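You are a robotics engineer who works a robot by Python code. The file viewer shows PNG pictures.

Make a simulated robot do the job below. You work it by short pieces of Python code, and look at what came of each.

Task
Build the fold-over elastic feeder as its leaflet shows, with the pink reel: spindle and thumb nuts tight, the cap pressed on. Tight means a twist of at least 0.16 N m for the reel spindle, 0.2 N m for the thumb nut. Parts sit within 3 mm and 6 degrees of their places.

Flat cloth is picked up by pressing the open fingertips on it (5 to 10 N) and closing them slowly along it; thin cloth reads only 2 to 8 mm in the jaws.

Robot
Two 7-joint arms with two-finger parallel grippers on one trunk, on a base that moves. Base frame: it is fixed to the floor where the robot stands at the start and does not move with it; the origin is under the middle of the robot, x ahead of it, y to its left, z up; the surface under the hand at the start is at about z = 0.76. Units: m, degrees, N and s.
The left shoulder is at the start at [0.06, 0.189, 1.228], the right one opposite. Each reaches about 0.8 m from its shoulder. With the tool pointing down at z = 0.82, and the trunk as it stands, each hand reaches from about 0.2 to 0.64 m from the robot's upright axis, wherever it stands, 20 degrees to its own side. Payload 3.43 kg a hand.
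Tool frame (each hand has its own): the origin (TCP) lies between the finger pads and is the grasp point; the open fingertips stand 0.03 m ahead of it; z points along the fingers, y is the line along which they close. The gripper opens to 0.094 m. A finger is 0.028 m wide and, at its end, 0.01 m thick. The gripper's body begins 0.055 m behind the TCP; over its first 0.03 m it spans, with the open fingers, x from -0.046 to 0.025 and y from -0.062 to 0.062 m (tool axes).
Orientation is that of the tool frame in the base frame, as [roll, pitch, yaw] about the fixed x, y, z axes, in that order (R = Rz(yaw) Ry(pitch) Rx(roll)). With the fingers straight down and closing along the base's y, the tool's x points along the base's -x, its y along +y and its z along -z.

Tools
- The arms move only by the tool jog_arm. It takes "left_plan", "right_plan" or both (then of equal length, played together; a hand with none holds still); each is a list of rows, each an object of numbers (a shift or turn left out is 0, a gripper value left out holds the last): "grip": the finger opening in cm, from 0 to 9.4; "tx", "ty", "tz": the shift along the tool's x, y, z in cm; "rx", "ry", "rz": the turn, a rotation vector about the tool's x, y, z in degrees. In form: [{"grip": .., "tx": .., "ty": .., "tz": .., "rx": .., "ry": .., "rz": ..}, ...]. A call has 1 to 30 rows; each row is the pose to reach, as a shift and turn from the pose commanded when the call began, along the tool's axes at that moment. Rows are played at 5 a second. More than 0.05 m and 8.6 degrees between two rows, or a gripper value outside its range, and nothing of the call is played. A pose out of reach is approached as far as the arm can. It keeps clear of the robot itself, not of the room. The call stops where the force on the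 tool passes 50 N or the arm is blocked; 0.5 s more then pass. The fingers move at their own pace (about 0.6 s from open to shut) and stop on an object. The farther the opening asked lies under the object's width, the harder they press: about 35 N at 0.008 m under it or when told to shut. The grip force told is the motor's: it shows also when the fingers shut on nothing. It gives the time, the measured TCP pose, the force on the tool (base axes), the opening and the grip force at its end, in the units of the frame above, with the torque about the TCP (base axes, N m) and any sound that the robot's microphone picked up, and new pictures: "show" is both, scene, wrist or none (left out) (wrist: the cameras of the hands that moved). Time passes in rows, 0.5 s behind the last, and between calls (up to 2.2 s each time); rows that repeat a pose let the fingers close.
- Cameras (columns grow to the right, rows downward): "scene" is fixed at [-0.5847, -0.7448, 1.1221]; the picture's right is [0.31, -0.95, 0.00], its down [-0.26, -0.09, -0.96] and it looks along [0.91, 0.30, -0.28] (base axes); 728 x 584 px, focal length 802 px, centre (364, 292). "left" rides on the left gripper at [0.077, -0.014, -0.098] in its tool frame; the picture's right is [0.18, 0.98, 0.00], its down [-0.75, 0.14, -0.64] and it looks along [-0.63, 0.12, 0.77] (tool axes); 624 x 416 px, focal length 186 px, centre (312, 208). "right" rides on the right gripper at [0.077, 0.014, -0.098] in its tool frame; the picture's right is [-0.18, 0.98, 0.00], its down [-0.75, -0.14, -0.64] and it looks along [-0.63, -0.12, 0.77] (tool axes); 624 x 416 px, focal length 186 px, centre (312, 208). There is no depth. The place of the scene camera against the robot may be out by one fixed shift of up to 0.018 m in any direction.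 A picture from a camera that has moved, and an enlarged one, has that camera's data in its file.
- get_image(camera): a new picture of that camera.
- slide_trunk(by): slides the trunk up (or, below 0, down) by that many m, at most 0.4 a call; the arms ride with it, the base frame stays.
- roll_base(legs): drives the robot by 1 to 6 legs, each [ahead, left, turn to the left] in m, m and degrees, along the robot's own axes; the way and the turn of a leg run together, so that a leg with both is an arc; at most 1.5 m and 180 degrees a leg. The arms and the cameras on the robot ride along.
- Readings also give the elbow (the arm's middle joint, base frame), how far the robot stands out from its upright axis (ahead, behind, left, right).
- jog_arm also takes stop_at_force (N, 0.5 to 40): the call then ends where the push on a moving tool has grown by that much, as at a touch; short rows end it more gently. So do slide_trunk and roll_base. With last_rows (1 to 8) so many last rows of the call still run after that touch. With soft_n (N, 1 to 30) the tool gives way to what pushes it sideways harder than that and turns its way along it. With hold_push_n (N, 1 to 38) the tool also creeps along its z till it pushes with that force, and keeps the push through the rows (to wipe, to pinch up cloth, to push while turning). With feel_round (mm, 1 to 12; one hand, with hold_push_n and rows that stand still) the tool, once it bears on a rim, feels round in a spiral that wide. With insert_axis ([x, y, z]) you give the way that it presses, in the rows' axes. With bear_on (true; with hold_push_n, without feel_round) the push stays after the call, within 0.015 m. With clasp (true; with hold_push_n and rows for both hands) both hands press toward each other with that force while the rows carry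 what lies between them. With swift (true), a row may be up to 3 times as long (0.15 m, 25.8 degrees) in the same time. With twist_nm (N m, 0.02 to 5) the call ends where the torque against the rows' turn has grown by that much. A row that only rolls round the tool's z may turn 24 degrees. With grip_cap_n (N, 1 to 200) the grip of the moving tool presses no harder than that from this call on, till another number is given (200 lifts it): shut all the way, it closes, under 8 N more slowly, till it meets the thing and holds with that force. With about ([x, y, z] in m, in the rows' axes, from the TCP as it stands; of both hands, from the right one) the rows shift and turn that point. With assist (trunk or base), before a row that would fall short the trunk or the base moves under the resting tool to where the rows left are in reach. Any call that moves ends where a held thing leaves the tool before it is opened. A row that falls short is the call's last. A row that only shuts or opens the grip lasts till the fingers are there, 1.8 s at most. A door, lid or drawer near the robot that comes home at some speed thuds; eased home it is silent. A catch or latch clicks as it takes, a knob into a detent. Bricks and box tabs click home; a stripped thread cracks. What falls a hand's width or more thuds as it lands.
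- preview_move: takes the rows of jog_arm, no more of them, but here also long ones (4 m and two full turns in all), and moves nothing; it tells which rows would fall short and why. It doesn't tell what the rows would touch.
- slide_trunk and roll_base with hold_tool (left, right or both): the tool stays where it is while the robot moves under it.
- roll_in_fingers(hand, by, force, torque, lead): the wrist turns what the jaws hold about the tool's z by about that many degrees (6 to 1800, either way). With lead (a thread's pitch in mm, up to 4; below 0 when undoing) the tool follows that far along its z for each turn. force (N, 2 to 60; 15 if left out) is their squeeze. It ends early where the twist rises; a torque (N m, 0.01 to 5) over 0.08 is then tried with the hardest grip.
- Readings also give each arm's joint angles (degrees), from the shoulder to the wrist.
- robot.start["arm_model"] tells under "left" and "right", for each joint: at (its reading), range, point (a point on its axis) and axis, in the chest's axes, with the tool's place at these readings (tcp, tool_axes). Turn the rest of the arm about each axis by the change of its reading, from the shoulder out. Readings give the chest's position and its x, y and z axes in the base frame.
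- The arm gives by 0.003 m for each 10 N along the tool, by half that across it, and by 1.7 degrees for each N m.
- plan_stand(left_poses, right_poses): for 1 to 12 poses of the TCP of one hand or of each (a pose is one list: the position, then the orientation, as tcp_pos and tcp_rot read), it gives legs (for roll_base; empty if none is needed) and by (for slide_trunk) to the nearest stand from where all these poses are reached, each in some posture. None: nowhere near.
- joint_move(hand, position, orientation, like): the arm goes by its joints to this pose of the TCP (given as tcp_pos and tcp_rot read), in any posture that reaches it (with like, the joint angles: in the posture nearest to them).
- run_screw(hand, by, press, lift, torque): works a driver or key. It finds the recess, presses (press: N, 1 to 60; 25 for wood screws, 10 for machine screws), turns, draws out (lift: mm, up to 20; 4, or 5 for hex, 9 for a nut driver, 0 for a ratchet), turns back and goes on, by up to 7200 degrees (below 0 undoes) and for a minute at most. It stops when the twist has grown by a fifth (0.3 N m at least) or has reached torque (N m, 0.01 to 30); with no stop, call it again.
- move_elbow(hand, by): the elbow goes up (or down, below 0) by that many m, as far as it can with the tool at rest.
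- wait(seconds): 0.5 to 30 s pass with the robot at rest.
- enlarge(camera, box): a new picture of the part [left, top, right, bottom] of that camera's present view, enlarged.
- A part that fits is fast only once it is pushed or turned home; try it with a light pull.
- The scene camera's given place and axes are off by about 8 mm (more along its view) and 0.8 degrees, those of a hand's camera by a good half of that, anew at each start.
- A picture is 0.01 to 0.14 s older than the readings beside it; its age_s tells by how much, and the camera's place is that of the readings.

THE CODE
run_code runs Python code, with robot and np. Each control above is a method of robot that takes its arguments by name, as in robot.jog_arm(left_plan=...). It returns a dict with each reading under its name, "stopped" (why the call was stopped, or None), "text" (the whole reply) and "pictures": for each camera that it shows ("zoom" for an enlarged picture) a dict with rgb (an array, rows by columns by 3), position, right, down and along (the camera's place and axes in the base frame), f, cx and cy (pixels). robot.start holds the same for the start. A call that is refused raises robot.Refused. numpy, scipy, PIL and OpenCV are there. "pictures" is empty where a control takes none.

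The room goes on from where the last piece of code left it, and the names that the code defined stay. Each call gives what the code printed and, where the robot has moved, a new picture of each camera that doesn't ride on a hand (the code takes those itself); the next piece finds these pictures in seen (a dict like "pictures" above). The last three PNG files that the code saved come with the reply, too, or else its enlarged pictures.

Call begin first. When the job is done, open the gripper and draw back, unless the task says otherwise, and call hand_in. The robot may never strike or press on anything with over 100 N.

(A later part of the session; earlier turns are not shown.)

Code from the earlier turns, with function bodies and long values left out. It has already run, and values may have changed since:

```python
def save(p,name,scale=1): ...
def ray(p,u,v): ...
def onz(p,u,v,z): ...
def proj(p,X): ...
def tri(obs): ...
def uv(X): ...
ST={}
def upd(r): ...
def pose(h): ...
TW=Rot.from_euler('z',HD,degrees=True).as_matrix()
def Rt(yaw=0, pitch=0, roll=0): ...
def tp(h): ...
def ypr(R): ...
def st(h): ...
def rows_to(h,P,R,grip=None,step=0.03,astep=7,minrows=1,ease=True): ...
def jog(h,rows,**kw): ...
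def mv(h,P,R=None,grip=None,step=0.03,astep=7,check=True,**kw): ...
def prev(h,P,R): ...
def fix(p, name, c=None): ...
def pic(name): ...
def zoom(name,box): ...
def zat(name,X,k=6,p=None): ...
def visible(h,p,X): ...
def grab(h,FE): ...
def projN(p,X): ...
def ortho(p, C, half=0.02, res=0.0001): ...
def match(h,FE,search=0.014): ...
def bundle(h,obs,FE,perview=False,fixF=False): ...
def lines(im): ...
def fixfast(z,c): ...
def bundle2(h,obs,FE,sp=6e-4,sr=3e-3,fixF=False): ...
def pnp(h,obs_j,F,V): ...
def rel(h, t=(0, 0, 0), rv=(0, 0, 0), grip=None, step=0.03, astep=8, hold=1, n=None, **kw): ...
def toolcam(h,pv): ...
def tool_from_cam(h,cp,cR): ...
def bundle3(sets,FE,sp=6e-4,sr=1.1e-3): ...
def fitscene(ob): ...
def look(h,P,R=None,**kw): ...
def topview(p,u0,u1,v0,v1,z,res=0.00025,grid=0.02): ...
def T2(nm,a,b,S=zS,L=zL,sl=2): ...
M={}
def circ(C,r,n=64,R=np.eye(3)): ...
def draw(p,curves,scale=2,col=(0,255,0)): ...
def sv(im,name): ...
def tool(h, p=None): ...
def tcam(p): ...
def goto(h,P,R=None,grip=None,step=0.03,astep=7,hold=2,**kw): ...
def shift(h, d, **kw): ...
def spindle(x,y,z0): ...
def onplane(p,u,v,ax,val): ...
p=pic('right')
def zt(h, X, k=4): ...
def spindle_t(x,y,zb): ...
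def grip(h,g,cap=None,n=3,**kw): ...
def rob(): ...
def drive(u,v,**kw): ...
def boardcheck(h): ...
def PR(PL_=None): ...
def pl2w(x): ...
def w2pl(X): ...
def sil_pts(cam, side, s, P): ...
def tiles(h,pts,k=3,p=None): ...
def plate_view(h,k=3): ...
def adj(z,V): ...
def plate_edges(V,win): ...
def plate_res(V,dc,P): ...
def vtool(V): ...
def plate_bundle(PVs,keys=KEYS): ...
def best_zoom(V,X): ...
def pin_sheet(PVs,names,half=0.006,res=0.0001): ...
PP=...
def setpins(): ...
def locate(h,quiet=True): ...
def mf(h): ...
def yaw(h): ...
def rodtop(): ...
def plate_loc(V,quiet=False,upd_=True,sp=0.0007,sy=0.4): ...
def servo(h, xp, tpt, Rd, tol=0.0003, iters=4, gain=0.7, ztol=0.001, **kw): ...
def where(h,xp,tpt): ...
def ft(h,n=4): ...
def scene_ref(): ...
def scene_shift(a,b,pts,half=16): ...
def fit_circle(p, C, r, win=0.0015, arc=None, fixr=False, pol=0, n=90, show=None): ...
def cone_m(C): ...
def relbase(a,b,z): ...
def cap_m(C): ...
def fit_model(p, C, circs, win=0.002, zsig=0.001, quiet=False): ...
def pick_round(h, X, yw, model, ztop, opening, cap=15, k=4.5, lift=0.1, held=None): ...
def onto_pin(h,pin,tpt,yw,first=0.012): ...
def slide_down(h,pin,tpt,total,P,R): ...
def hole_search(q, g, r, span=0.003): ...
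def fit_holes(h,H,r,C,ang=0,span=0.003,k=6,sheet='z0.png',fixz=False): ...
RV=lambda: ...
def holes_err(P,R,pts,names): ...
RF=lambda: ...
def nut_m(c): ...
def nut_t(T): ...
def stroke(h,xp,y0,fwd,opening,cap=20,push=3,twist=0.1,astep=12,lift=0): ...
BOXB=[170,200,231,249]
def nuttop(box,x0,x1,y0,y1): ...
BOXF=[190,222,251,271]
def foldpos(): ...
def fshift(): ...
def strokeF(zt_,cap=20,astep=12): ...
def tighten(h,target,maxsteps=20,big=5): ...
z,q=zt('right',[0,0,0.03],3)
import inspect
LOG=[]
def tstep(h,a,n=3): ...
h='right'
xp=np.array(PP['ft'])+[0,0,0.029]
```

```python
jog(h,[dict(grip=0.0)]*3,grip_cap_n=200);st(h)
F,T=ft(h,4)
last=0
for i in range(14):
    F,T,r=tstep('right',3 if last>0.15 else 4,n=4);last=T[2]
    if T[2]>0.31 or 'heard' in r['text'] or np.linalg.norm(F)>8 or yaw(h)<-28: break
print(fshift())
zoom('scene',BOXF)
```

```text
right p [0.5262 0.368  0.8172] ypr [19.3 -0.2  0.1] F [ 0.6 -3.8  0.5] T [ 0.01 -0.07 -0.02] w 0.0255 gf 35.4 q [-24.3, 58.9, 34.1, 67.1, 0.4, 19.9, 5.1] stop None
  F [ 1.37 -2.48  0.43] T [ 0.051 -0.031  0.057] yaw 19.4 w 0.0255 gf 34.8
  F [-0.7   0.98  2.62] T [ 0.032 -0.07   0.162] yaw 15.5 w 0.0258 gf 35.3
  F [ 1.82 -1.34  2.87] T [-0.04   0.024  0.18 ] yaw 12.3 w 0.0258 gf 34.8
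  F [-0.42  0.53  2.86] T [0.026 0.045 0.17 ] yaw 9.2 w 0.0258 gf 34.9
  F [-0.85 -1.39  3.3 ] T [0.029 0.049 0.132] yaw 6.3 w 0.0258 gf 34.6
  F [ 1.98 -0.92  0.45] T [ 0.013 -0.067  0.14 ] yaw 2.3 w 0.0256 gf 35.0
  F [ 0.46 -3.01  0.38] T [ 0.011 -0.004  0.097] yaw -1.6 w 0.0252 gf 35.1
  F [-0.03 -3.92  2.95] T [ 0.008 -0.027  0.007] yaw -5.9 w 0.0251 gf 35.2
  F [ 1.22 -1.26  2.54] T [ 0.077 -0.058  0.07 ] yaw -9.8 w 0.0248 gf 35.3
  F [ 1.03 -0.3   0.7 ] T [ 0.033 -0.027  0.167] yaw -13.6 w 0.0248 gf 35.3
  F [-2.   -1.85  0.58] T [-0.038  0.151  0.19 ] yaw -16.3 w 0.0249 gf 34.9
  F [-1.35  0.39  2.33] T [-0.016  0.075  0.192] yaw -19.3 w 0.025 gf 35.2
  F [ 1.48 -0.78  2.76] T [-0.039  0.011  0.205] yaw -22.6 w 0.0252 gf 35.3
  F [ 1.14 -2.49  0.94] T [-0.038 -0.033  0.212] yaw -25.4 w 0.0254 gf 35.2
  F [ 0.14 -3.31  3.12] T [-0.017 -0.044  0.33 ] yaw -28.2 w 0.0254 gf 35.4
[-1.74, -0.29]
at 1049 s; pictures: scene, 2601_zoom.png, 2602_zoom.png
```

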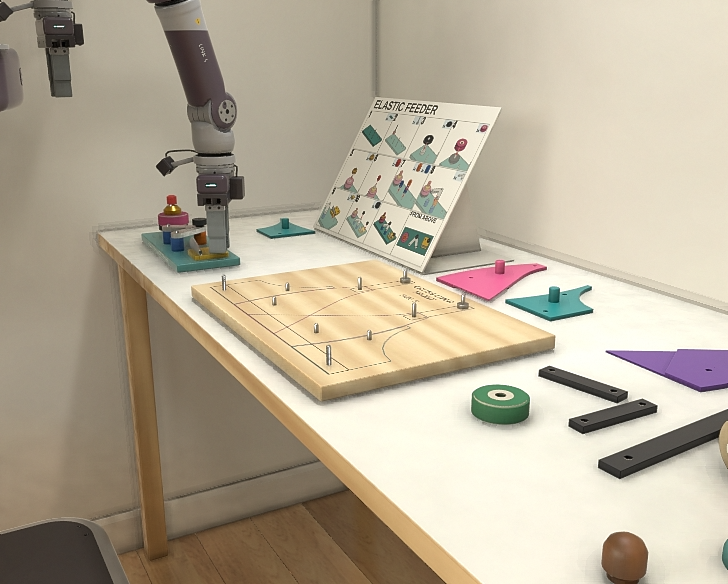

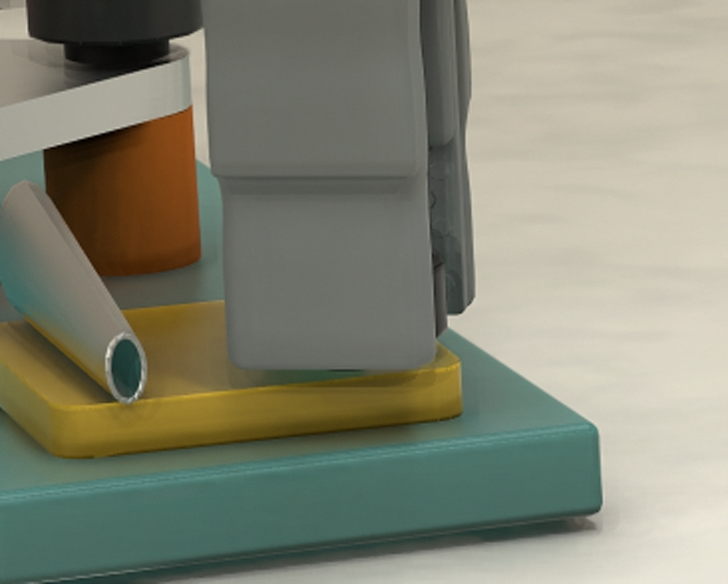

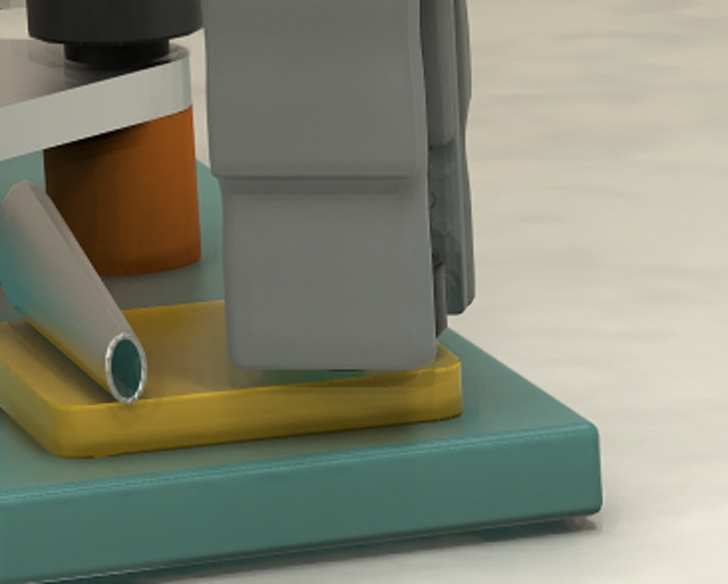

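```python
for k in range(3): ft(h,6)
p=pic('right');save(p,'a',2)
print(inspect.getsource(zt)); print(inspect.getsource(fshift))
z=zt(h,[0,0,0.025],4)
```

```text
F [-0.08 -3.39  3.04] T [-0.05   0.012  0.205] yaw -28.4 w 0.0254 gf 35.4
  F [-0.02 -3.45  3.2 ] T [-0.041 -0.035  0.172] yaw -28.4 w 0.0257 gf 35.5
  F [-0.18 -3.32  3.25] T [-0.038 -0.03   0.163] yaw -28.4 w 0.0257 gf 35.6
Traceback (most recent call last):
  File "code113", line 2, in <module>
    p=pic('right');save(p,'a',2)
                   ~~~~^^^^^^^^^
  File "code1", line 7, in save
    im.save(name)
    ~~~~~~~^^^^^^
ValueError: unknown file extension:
at 1058 s; pictures: scene
```

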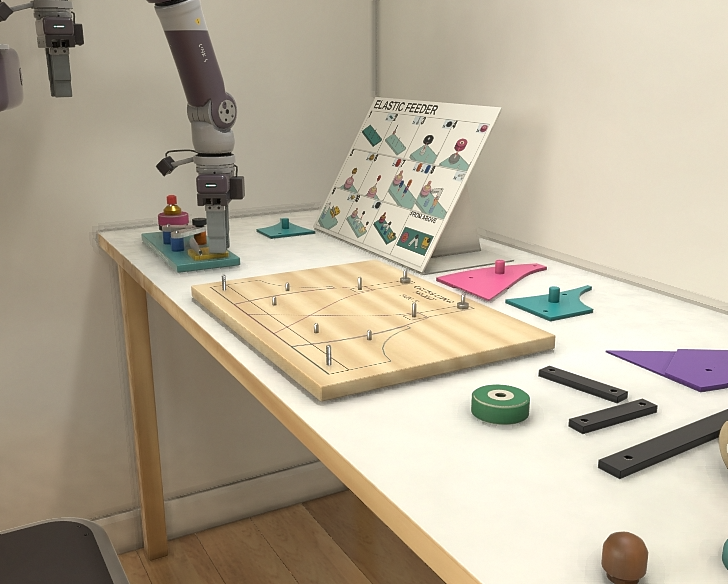

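```python
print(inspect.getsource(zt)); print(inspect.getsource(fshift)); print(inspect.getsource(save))
p=pic('right');save(p,'a.png',2)
z=zt(h,[0,0,0.022],5);save(z,'b.png',2)
print(PP, M if len(str(M))<1500 else '')
```

```text
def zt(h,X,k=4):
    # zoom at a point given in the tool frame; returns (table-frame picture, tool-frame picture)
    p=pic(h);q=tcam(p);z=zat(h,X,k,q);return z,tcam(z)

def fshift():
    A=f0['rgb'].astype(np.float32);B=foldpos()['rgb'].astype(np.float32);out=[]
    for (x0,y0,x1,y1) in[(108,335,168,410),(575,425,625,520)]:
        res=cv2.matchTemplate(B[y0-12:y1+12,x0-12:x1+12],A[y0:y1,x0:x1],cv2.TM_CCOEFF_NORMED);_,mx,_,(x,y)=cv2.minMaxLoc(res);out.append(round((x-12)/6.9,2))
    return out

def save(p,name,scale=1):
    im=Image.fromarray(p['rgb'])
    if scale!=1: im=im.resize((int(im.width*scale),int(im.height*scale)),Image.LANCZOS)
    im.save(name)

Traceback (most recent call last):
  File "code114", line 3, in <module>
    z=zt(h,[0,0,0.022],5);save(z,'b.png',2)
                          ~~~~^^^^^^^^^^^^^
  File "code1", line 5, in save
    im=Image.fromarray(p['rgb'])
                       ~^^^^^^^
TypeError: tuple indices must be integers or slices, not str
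at 1058 s; pictures: a.png
```

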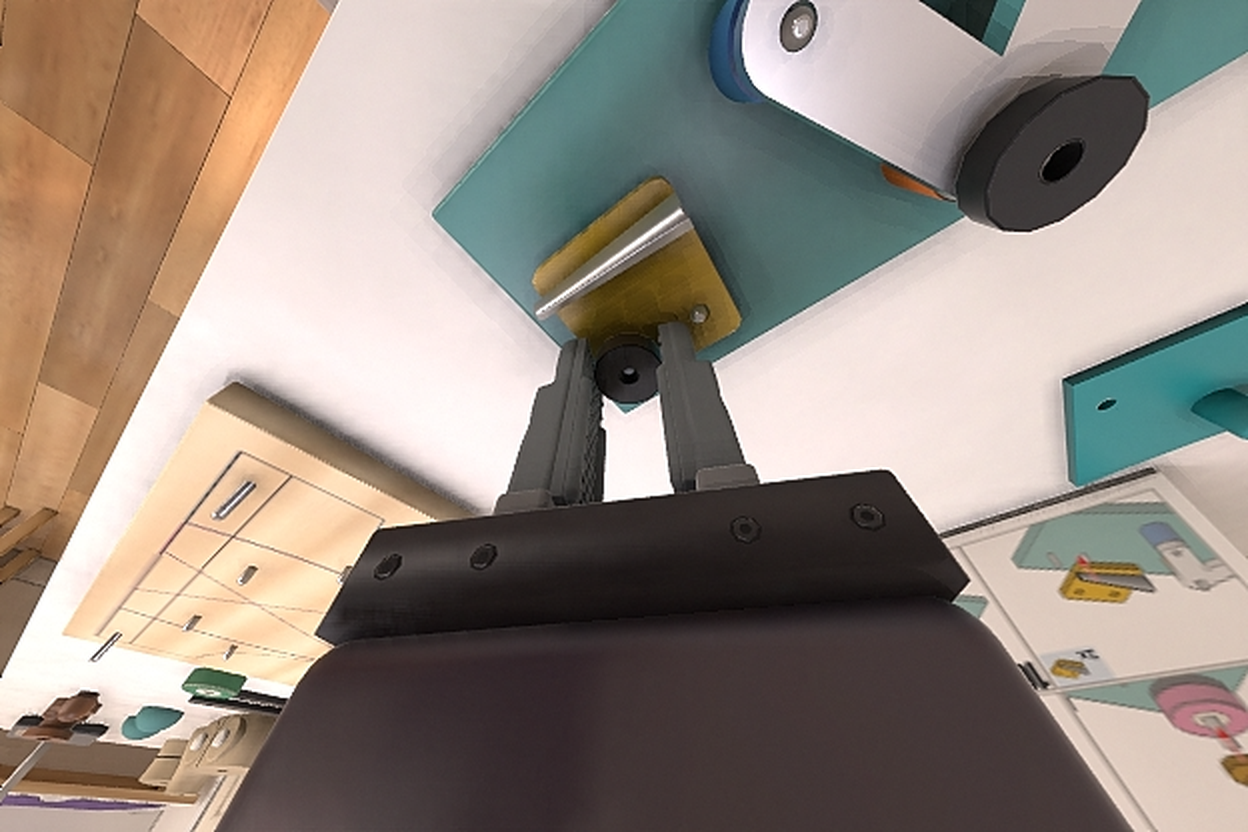

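```python
z,zq=zt(h,[0,0,0.022],6);save(z,'b.png',2)
print({k:v for k,v in z.items() if k!='rgb'})
print(PP)
import re
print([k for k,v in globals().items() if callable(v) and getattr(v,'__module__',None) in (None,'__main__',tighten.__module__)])
```

```text
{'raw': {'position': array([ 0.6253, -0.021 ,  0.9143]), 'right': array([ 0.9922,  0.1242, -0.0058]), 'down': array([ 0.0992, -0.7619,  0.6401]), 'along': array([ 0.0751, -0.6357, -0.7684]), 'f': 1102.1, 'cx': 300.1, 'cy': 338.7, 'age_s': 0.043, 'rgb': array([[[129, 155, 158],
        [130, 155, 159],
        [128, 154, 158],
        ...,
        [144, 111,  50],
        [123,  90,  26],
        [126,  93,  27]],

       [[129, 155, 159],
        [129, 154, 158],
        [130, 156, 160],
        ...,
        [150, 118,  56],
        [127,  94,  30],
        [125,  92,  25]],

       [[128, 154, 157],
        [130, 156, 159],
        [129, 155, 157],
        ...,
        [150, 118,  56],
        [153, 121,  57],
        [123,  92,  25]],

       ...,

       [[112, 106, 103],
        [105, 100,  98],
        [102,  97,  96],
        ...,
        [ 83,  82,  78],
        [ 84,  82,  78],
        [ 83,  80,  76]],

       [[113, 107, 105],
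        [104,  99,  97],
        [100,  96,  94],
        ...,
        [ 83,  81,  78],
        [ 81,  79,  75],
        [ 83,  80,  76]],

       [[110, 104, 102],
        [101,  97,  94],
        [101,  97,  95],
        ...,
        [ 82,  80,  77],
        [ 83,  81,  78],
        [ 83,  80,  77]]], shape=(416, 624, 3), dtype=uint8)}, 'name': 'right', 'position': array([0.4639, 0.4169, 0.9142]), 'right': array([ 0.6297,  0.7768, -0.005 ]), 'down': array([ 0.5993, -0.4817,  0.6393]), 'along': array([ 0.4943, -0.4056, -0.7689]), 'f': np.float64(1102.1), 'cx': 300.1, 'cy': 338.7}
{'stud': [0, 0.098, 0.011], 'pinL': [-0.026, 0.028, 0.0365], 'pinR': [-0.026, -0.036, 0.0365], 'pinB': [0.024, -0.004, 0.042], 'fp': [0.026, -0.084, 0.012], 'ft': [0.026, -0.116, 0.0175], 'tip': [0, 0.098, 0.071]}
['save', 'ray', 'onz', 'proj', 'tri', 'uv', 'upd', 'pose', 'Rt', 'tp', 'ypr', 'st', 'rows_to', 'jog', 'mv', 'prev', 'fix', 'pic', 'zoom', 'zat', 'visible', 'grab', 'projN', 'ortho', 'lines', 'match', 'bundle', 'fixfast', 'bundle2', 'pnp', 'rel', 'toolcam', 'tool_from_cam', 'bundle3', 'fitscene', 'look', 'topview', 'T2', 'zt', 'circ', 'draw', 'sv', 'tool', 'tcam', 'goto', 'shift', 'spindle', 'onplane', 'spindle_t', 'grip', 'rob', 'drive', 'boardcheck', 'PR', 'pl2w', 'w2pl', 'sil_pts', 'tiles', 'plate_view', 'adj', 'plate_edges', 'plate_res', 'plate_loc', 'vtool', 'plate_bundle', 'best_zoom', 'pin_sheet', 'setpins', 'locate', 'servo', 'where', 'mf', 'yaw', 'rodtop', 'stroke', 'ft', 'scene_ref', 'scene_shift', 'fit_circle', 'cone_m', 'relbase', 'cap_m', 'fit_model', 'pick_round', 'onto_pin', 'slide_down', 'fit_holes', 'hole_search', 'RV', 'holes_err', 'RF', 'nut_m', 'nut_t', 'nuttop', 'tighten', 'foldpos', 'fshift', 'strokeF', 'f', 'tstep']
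at 1058 s; pictures: b.png
```

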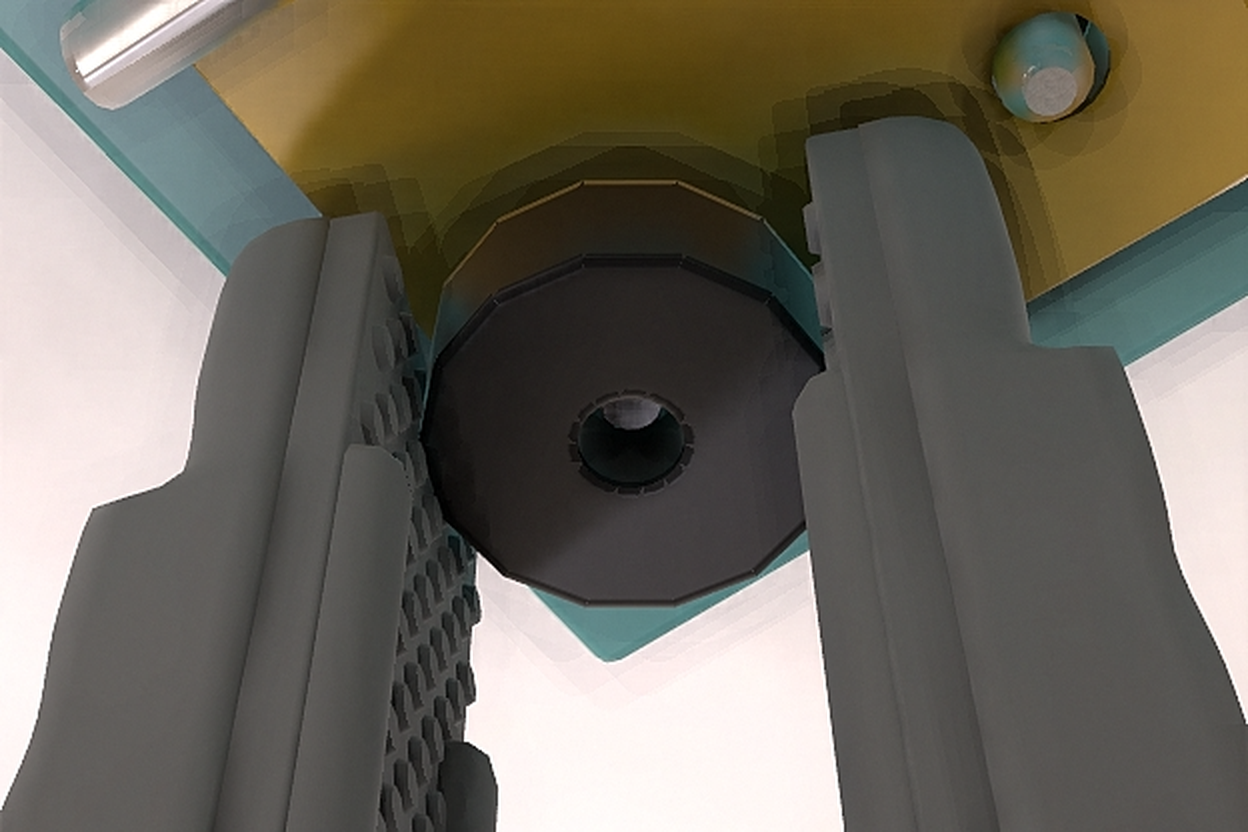

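```python
from scipy.optimize import least_squares
from scipy.ndimage import map_coordinates, gaussian_filter
def nut_phase(h='right',ztop=None,name=None,pin='ft'):
    P,R=tp(h)
    c0=pl2w(np.array(PP[pin])); ztop=ztop or NZ[pin]
    z,zq=zt(h,R.T@(np.array([c0[0],c0[1],ztop])-P),6)
    def pr(X):
        d=X-z['position'];a=d@z['along'];return np.stack([z['cx']+z['f']*(d@z['right'])/a,z['cy']+z['f']*(d@z['down'])/a],-1)
    g=gaussian_filter(z['rgb'].astype(float).mean(2),0.8)
    aw=c0[:2]-z['position'][:2];a0=np.arctan2(aw[1],aw[0])
    th=a0+np.radians(np.arange(-48,48.1,1.0));rr=np.arange(0.0095,0.0165,0.00003)
    X=np.stack([c0[0]+np.outer(np.cos(th),rr),c0[1]+np.outer(np.sin(th),rr),np.full((len(th),len(rr)),ztop)],-1)
    uv_=pr(X);I=map_coordinates(g,[uv_[...,1],uv_[...,0]],order=1)
    pts=[]
    for i in range(len(th)):
        d=np.gradient(I[i]);j=np.argmax(d)
        if d[j]<2 or j<8 or j>len(rr)-9: continue
        w=d[j-6:j+7].clip(0);r=(w*rr[j-6:j+7]).sum()/w.sum();pts.append([r*np.cos(th[i]),r*np.sin(th[i])])
    pts=np.array(pts)*1000;N=14;per=2*np.pi/N
    def res(x):
        q=pts-x[:2];a=np.arctan2(q[:,1],q[:,0]);r=np.hypot(*q.T)
        return np.r_[r*np.cos((a-x[2])%per-per/2)-x[3],0.3*(x[3]-12.67)]
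    best=min((least_squares(res,[0,0,p0,12.67],loss='soft_l1',f_scale=0.05) for p0 in np.arange(0,per,per/6)),key=lambda s:s.cost)
    ph=np.degrees(best.x[2]%per)
    if name: save(z,name)
    return ph,best.x[:2].round(2),round(best.x[3],2),round(np.median(abs(best.fun)),3),len(pts)
NZ={'ft':pl2w(np.array(PP['ft']))[2]+0.003,'pinB':pl2w(np.array(PP['pinB']))[2]+0.003}
print(NZ,tp(h)[0])
for k in range(3): print(nut_phase())
```

```text
{'ft': np.float64(0.7957139077386701), 'pinB': np.float64(0.8202139077386702)} [0.5261 0.369  0.817 ]
(np.float64(15.448035879924637), array([ 1.34, -1.37]), np.float64(12.22), np.float64(0.247), 93)
(np.float64(15.444755271335007), array([ 1.34, -1.37]), np.float64(12.22), np.float64(0.246), 93)
(np.float64(15.453749994534734), array([ 1.34, -1.37]), np.float64(12.22), np.float64(0.247), 93)
at 1058 s; pictures: 2630_zoom.png, 2632_zoom.png, 2634_zoom.png
```

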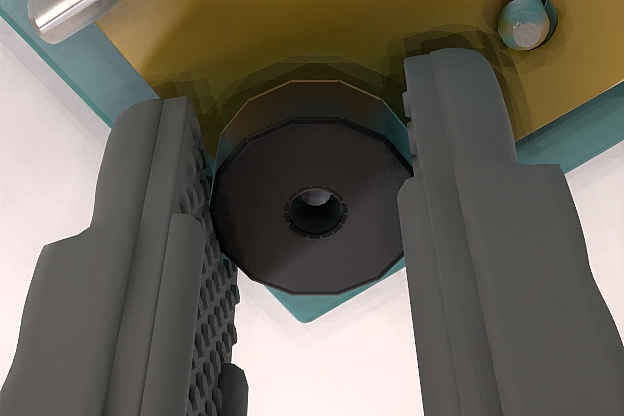

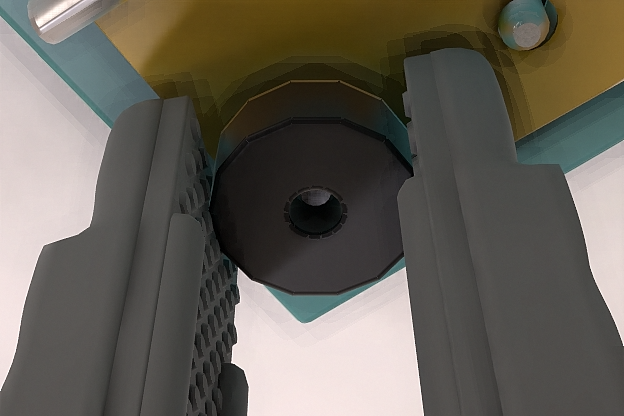

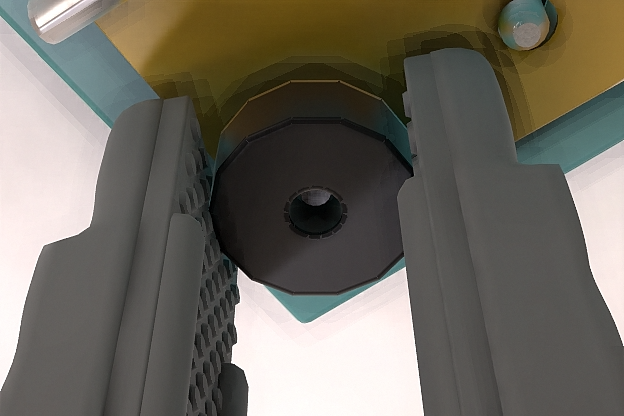

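```python
src=inspect.getsource(nut_phase)
src=src.replace("g=gaussian_filter(z['rgb'].astype(float).mean(2),0.8)","g=gaussian_filter(z['rgb'].astype(float).max(2),0.6)")
src=src.replace("d=np.gradient(I[i]);j=np.argmax(d)","ins=np.median(I[i][:30]);j=np.argmax(I[i]>ins+42)")
src=src.replace("if d[j]<2 or j<8 or j>len(rr)-9: continue","if j<30 or j>len(rr)-9: continue")
src=src.replace("w=d[j-6:j+7].clip(0);r=(w*rr[j-6:j+7]).sum()/w.sum();","r=rr[j];")
exec(src)
for k in range(2): print(nut_phase())
# let go, lift a little, turn back
jog(h,[dict(grip=2.95)]*2);print('open',nut_phase(),fshift())
rel(h,[0,0,-0.005],step=0.005,hold=1)
rel(h,rv=[0,0,yaw(h)-25],astep=20,hold=2,grip=3.3)
print('turned',nut_phase(),fshift())
servo(h,xp+[0,0,-0.003],[0,0,0],Rt(25),tol=0.0003,iters=3,ztol=0.001,gain=0.65,stop_at_force=4)
print('down',nut_phase(name='c.png'),fshift());st(h)
save(zoom('scene',BOXF),'d.png')
```

```text
(np.float64(25.12129665428691), array([-0.44, -0.43]), np.float64(13.33), np.float64(0.02), 97)
(np.float64(25.319919522277665), array([-0.5 , -0.39]), np.float64(13.37), np.float64(0.018), 97)
open (np.float64(25.30502301441418), array([ 0.29, -1.19]), np.float64(13.45), np.float64(0.017), 97) [-1.74, -0.29]
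turned (np.float64(25.2119394672548), array([0.13, 0.58]), np.float64(13.76), np.float64(0.014), 96) [-1.74, -0.29]
  err mm [ 0.12 -0.48 -2.76] rot [-0.05 -0.19 -0.01] n [88, 50, 32, 12] mad 0.032 yaw -1.95
  err mm [-0.49 -0.25 -0.87] rot [-0.06 -0.22 -0.31] n [86, 48, 32, 10] mad 0.030 yaw -1.94
  err mm [ 0.71  0.66 -0.1 ] rot [0.23 0.19 0.08] n [88, 48, 31, 11] mad 0.032 yaw -2.02
  err mm [-0.4   0.34 -0.46] rot [0.2  0.11 0.23] n [87, 48, 32, 11] mad 0.030 yaw -1.88
down (np.float64(25.138472416192158), array([0.43, 0.37]), np.float64(13.92), np.float64(0.017), 95) [-1.74, -0.29]
right p [0.5259 0.3697 0.8188] ypr [25.2  0.   0.2] F [-0.4  0.  -0.2] T [ 0.01 -0.   -0.01] w 0.0326 gf 0.1 q [-24.1, 58.6, 34.1, 67.2, 0.9, 20.1, -1.6] stop None
at 1064 s; pictures: scene, c.png, d.png
```

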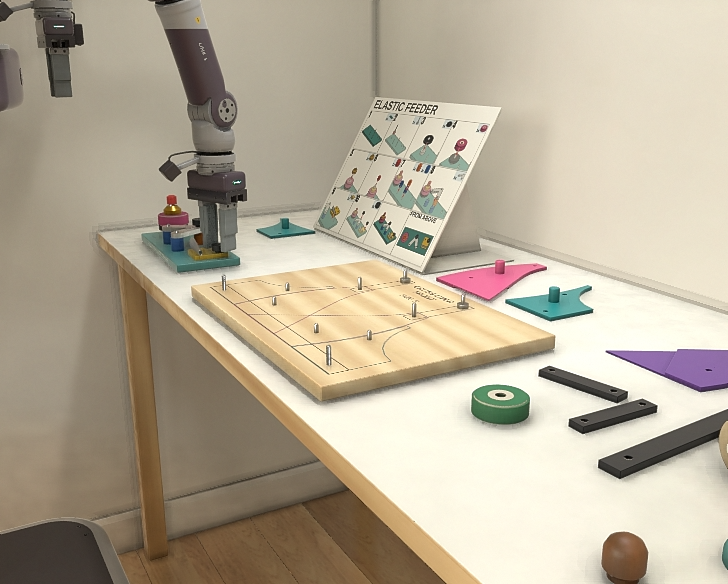

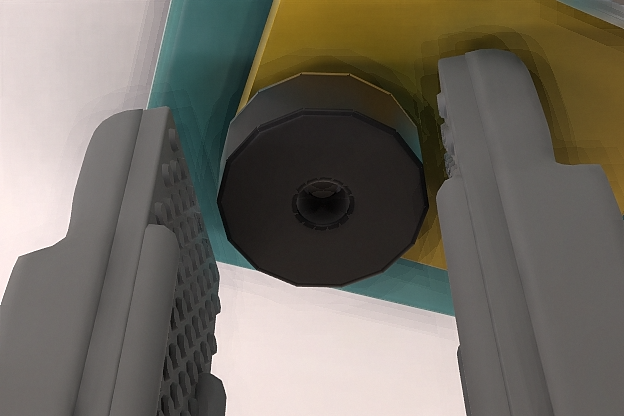

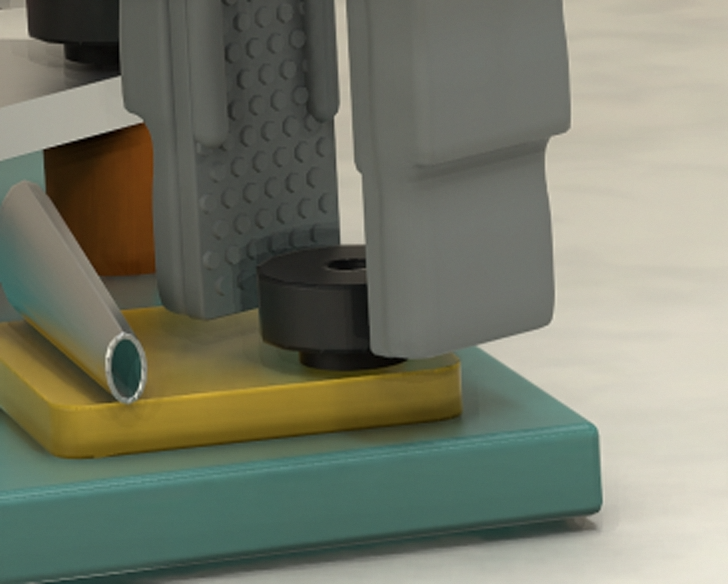

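```python
def Tz(): return (TW.T@np.array(ST[h+'_torque']))[2]
def step2(a,n=2,**kw):
    r=rel(h,rv=[0,0,a],n=2,hold=0,**kw);seq=[Tz()]
    for i in range(n):
        upd(robot.wait(seconds=0.5));seq.append(Tz())
    ph=nut_phase()
    print('yaw %.1f  nut %.1f  w %.4f  T'%(yaw(h),ph[0],ST[h+'_gripper_width']),np.round(seq,2),'F',mf(h).round(1),r['stopped'],'HEARD '+r['text'] if 'heard' in r['text'] else '')
    return seq,r
jog(h,[dict(grip=0.0)]*3,grip_cap_n=200);st(h);print(nut_phase())
for i in range(8):
    seq,r=step2(3)
    if np.mean(seq)>0.33 or 'heard' in r['text']: break
print(fshift())
```

```text
right p [0.5257 0.3698 0.8189] ypr [25.1 -0.1  0.2] F [0.5 1.1 1.2] T [-0.01  0.06 -0.05] w 0.0254 gf 35.0 q [-24.1, 58.6, 34.1, 67.2, 0.9, 20.1, -1.4] stop None
(np.float64(25.057623808731314), array([0.58, 0.23]), np.float64(13.81), np.float64(0.017), 97)
yaw 22.0  nut 25.4  w 0.0251  T [ 0.09  0.07 -0.05] F [-2.2  1.7 -0.1] None 
yaw 19.2  nut 25.2  w 0.0249  T [0.18 0.15 0.  ] F [-1.3  0.8  2.8] None 
yaw 16.6  nut 25.1  w 0.0249  T [0.4  0.33 0.4 ] F [-0.9  0.8  2.5] None 
[-1.59, -0.29]
at 1070 s; pictures: scene, 2688_zoom.png, 2693_zoom.png, 2694_zoom.png
```

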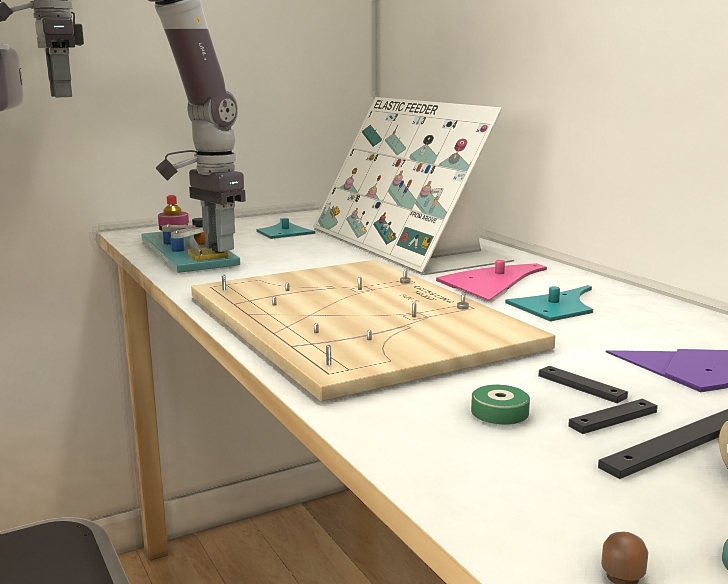

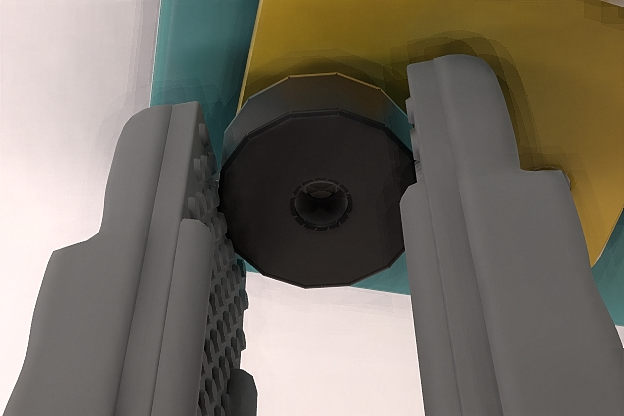

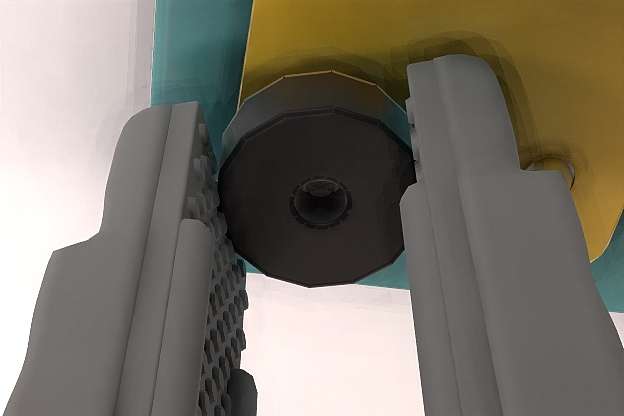

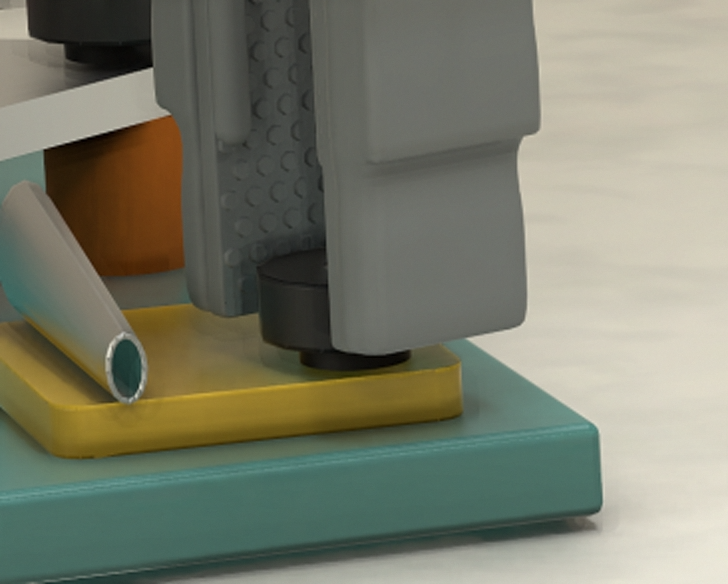

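```python
ft(h,3)
seq,r=step2(1.5,n=3)
print(fshift())
```

```text
F [-0.75  0.73  2.51] T [0.038 0.028 0.343] yaw 16.6 w 0.0249 gf 34.9
yaw 15.3  nut 25.0  w 0.0250  T [0.45 0.46 0.47 0.4 ] F [-1.   0.4  2.8] None 
[-1.59, -0.29]
at 1074 s; pictures: scene, 2704_zoom.png, 2705_zoom.png
```

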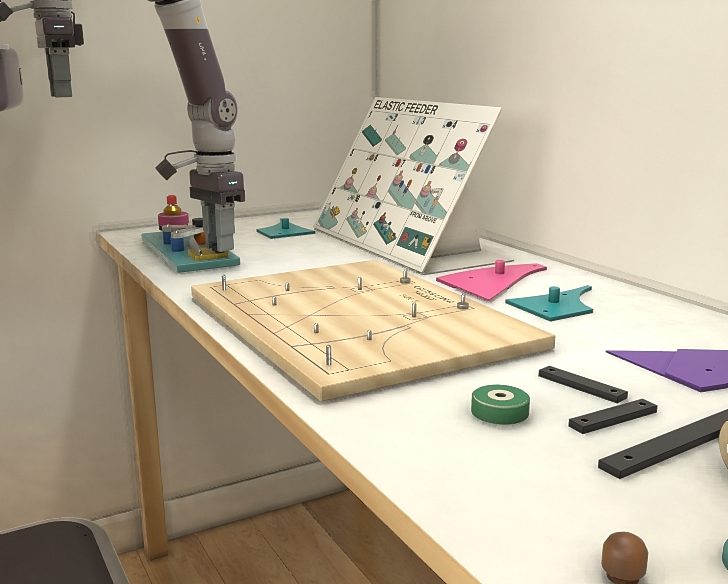

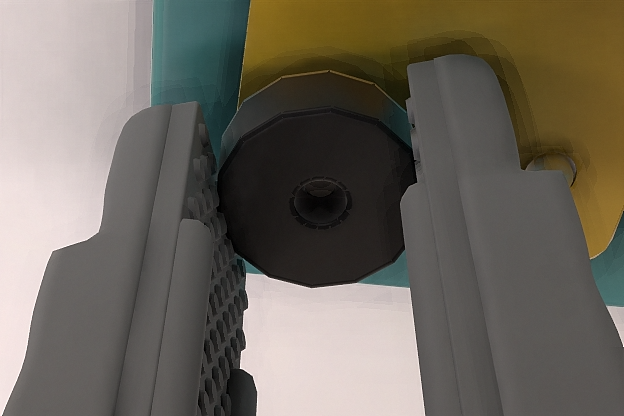

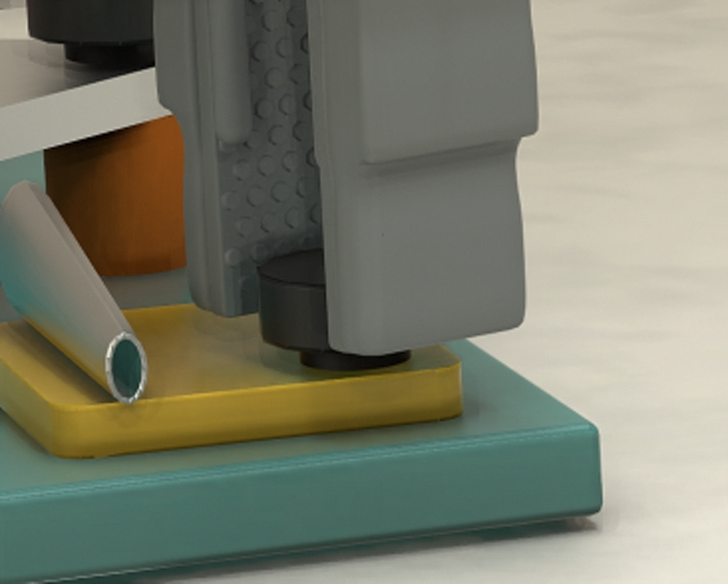

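```python
rel(h,rv=[0,0,-3],n=1,hold=1);print(Tz())
jog(h,[dict(grip=3.1)]*2);print(nut_phase())
rel(h,[0,0,-0.02],step=0.005,hold=0)
rel(h,[0,0,-0.08],step=0.02,hold=1);st(h);print(fshift())
save(zoom('scene',[130,180,251,277]),'e.png',1.5)
p=pic('right');save(p,'a.png',2)
```

```text
-0.22999999999999998
(np.float64(25.69865153529699), array([-0.04,  0.67]), np.float64(13.71), np.float64(0.016), 97)
right p [0.5271 0.3704 0.9202] ypr [17.3 -0.5  0.1] F [ 0.1 -0.2  0.5] T [-0.   -0.03 -0.01] w 0.0306 gf 0.0 q [-24.2, 41.6, 33.6, 78.4, 0.4, 26.7, 7.0] stop None
[-1.59, -0.29]
at 1078 s; pictures: scene, e.png, a.png
```

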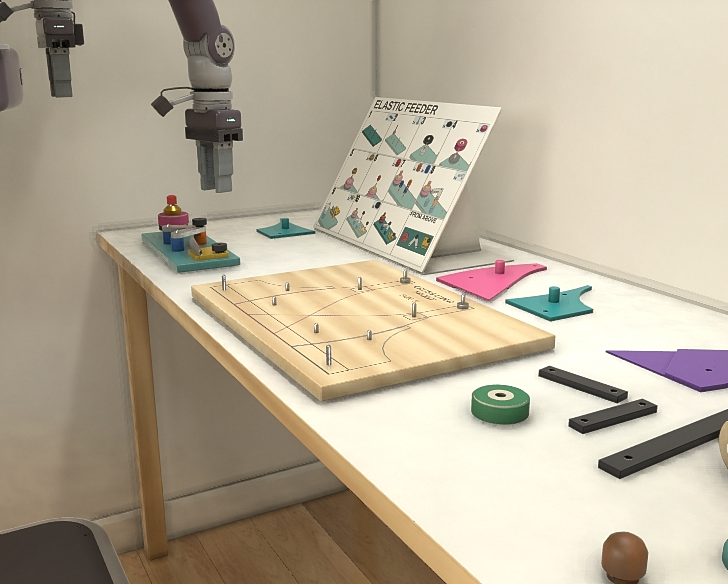

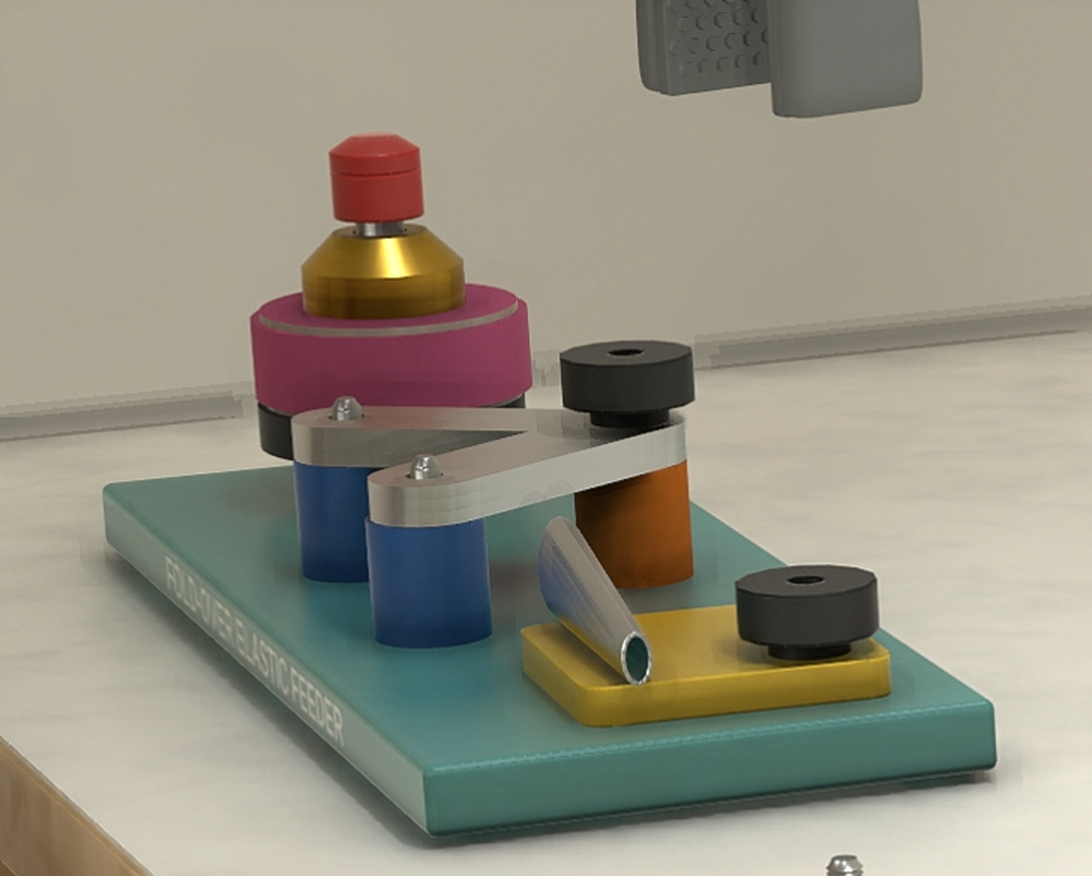

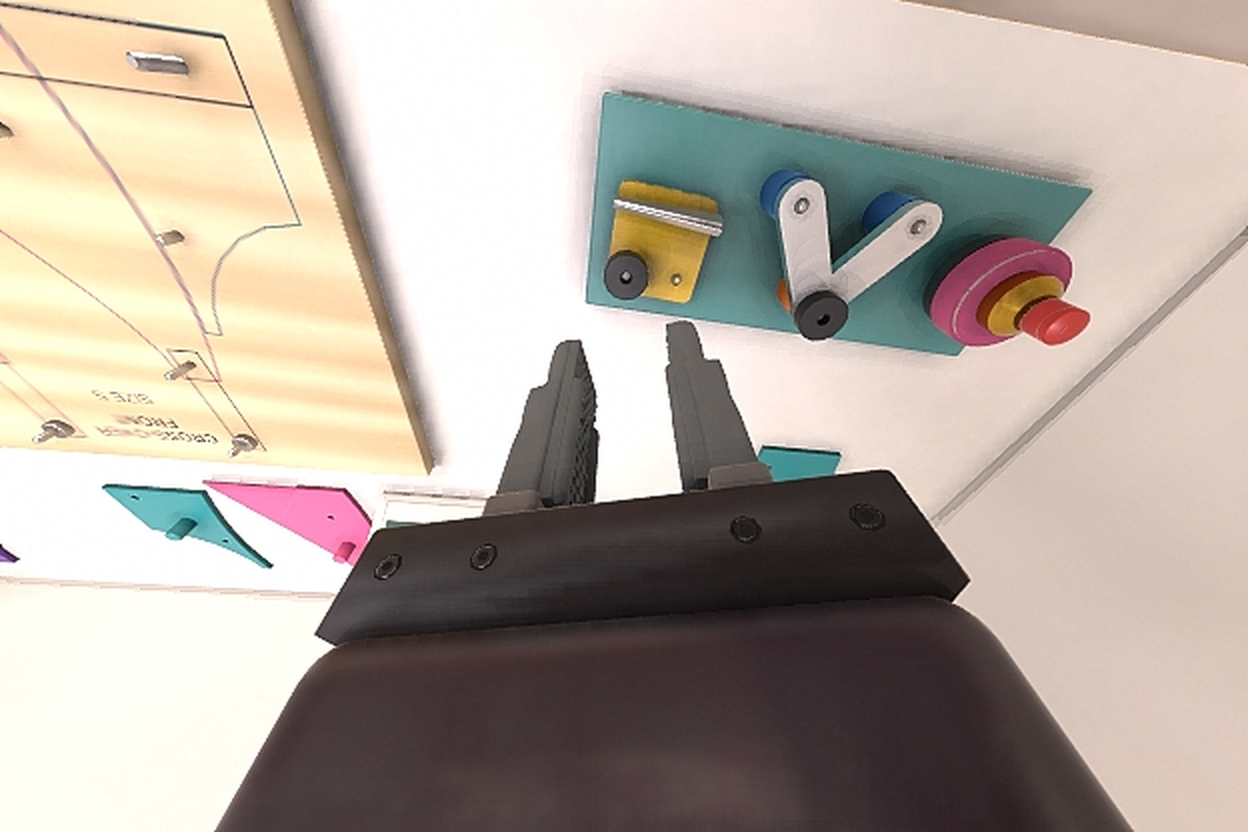

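```python
jog(h,[dict(grip=3.3)]*2)
servo(h,xp+[0,0,0.014],[0,0,0],Rt(22),tol=0.0005,iters=2,ztol=0.002)
servo(h,xp+[0,0,-0.003],[0,0,0],Rt(22),tol=0.0004,iters=3,ztol=0.001,gain=0.65,stop_at_force=4)
print(nut_phase())
jog(h,[dict(grip=0.0)]*3,grip_cap_n=200);st(h);print(nut_phase())
last=0
for i in range(12):
    seq,r=step2(2.5 if last<0.2 else 1.3);last=np.mean(seq)
    if last>0.38 or 'heard' in r['text']: break
print(fshift())
```

```text
err mm [ -0.05   0.18 -84.43] rot [ 0.07  0.34 -4.66] n [90, 82, 40, 14] mad 0.020 yaw -1.90
  err mm [0.67 0.24 0.04] rot [-0.29 -0.11  0.  ] n [90, 58, 34, 12] mad 0.026 yaw -1.91
  err mm [-0.23 -0.31  0.89] rot [-0.29 -0.06  0.03] n [89, 58, 35, 12] mad 0.027 yaw -1.89
  err mm [ -0.23  -0.31 -16.09] rot [-0.29 -0.07  0.03] n [89, 58, 35, 12] mad 0.024 yaw -1.90
  err mm [ 0.39  1.41 -1.48] rot [-0.31 -0.07 -0.1 ] n [78, 49, 31, 7] mad 0.028 yaw -2.02
  err mm [-0.28 -0.19  0.42] rot [ 0.37 -0.07  0.04] n [81, 48, 31, 8] mad 0.030 yaw -1.91
(np.float64(25.45363419650573), array([0.04, 0.46]), np.float64(13.76), np.float64(0.017), 97)
right p [0.5263 0.3694 0.818 ] ypr [22.  -0.4  0.5] F [-0.9  0.1 -0.3] T [ 0.07  0.13 -0.02] w 0.0252 gf 34.7 q [-24.0, 59.0, 33.9, 66.9, 1.5, 20.6, 1.1] stop None
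(np.float64(25.443979133570927), array([-0.01,  0.48]), np.float64(13.72), np.float64(0.019), 97)
yaw 20.1  nut 25.4  w 0.0249  T [0.21 0.19 0.08] F [-1.  1.  0.] None 
yaw 17.7  nut 25.1  w 0.0248  T [0.4  0.3  0.29] F [ 2.3 -1.6  2.3] None 
yaw 16.6  nut 25.1  w 0.0248  T [0.45 0.3  0.42] F [ 1.9 -0.9  2.1] None 
[-1.74, -0.29]
at 1090 s; pictures: scene, 2764_zoom.png, 2769_zoom.png, 2770_zoom.png
```

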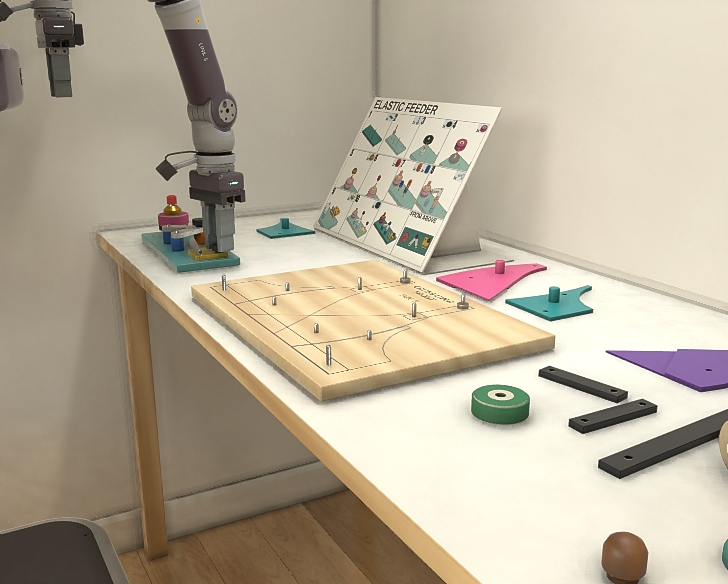

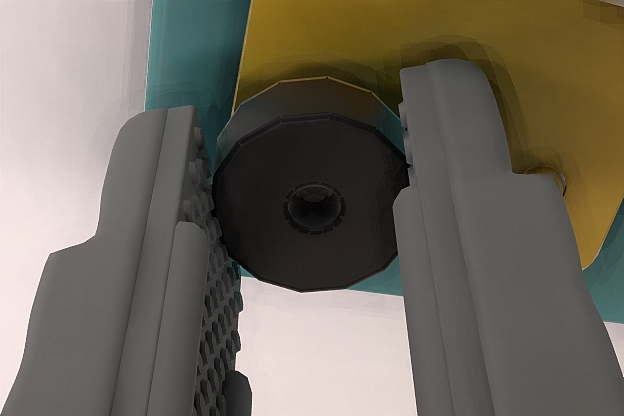

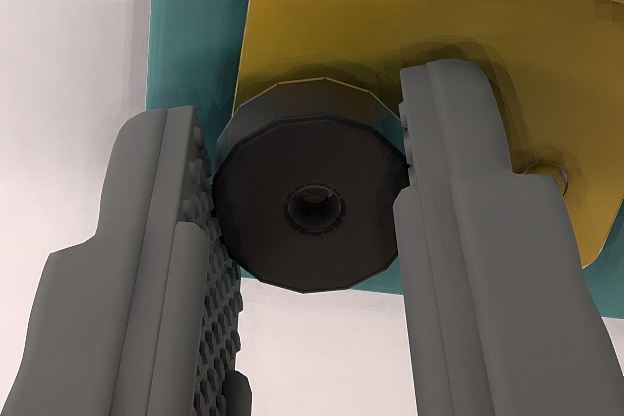

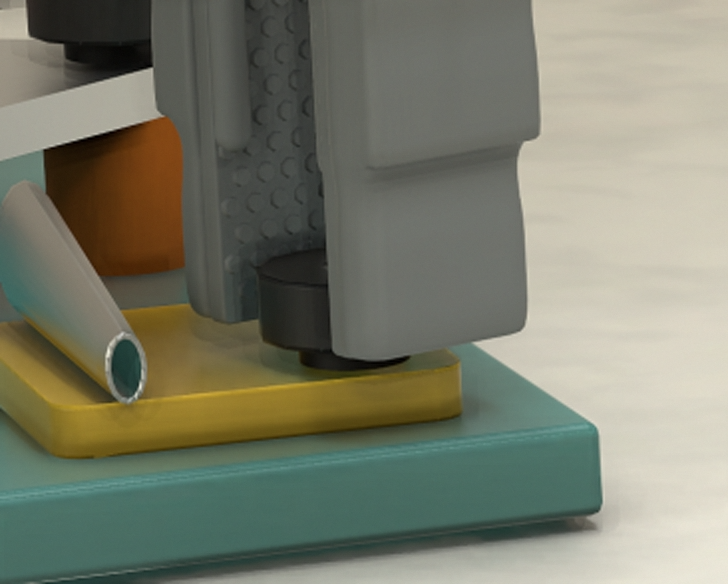

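```python
jog(h,[dict(grip=3.1)]*2);print(nut_phase())
rel(h,[0,0,-0.02],step=0.005,hold=0)
rel(h,[0,0,-0.05],step=0.02,hold=1,grip=3.3);st(h);print(fshift())
xb=np.array(PP['pinB'])+[0,0,0.029]
P,R=tp(h);X=pl2w(xb+[0,0,0.035]);print(P,X)
goto(h,X,Rt(20),step=0.02);st(h)
servo(h,xb+[0,0,0.012],[0,0,0],Rt(20),tol=0.0005,iters=3,ztol=0.002,stop_at_force=4)
print(nut_phase(pin='pinB',name='c.png'))
save(zoom('scene',BOXB),'d.png');save(pic('right'),'a.png',1.5)
```

```text
(np.float64(25.143658008864055), array([ 0.1 , -0.61]), np.float64(13.77), np.float64(0.023), 97)
right p [0.5283 0.3681 0.8892] ypr [16.  -0.4 -0. ] F [-0.2 -0.3  0.5] T [ 0.02 -0.05 -0.02] w 0.0328 gf 0.1 q [-24.3, 46.6, 34.0, 75.3, 0.0, 24.4, 8.7] stop None
[-1.74, -0.29]
[0.5283 0.3681 0.8892] [0.5283 0.4813 0.8812]
right p [0.5299 0.4826 0.8829] ypr [19.8  0.1  0.3] F [-0.6  0.  -0.6] T [-0.03  0.01  0.03] w 0.0328 gf 0.1 q [-36.5, 58.3, 25.9, 61.4, 0.6, 34.1, 16.7] stop None
  err mm [ -1.11  -2.31 -23.89] rot [ 0.4   0.13 -0.17] n [90, 72, 31, 14] mad 0.013 yaw -1.88
  err mm [-0.42  0.76 -1.33] rot [ 0.4   0.11 -0.14] n [90, 61, 29, 12] mad 0.013 yaw -1.85
  err mm [ 0.38 -0.09 -0.53] rot [-0.34  0.04 -0.25] n [90, 59, 28, 12] mad 0.012 yaw -1.97
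(np.float64(22.803236823712385), array([1.34, 0.18]), np.float64(13.35), np.float64(0.013), 97)
at 1098 s; pictures: scene, c.png, d.png, a.png
```

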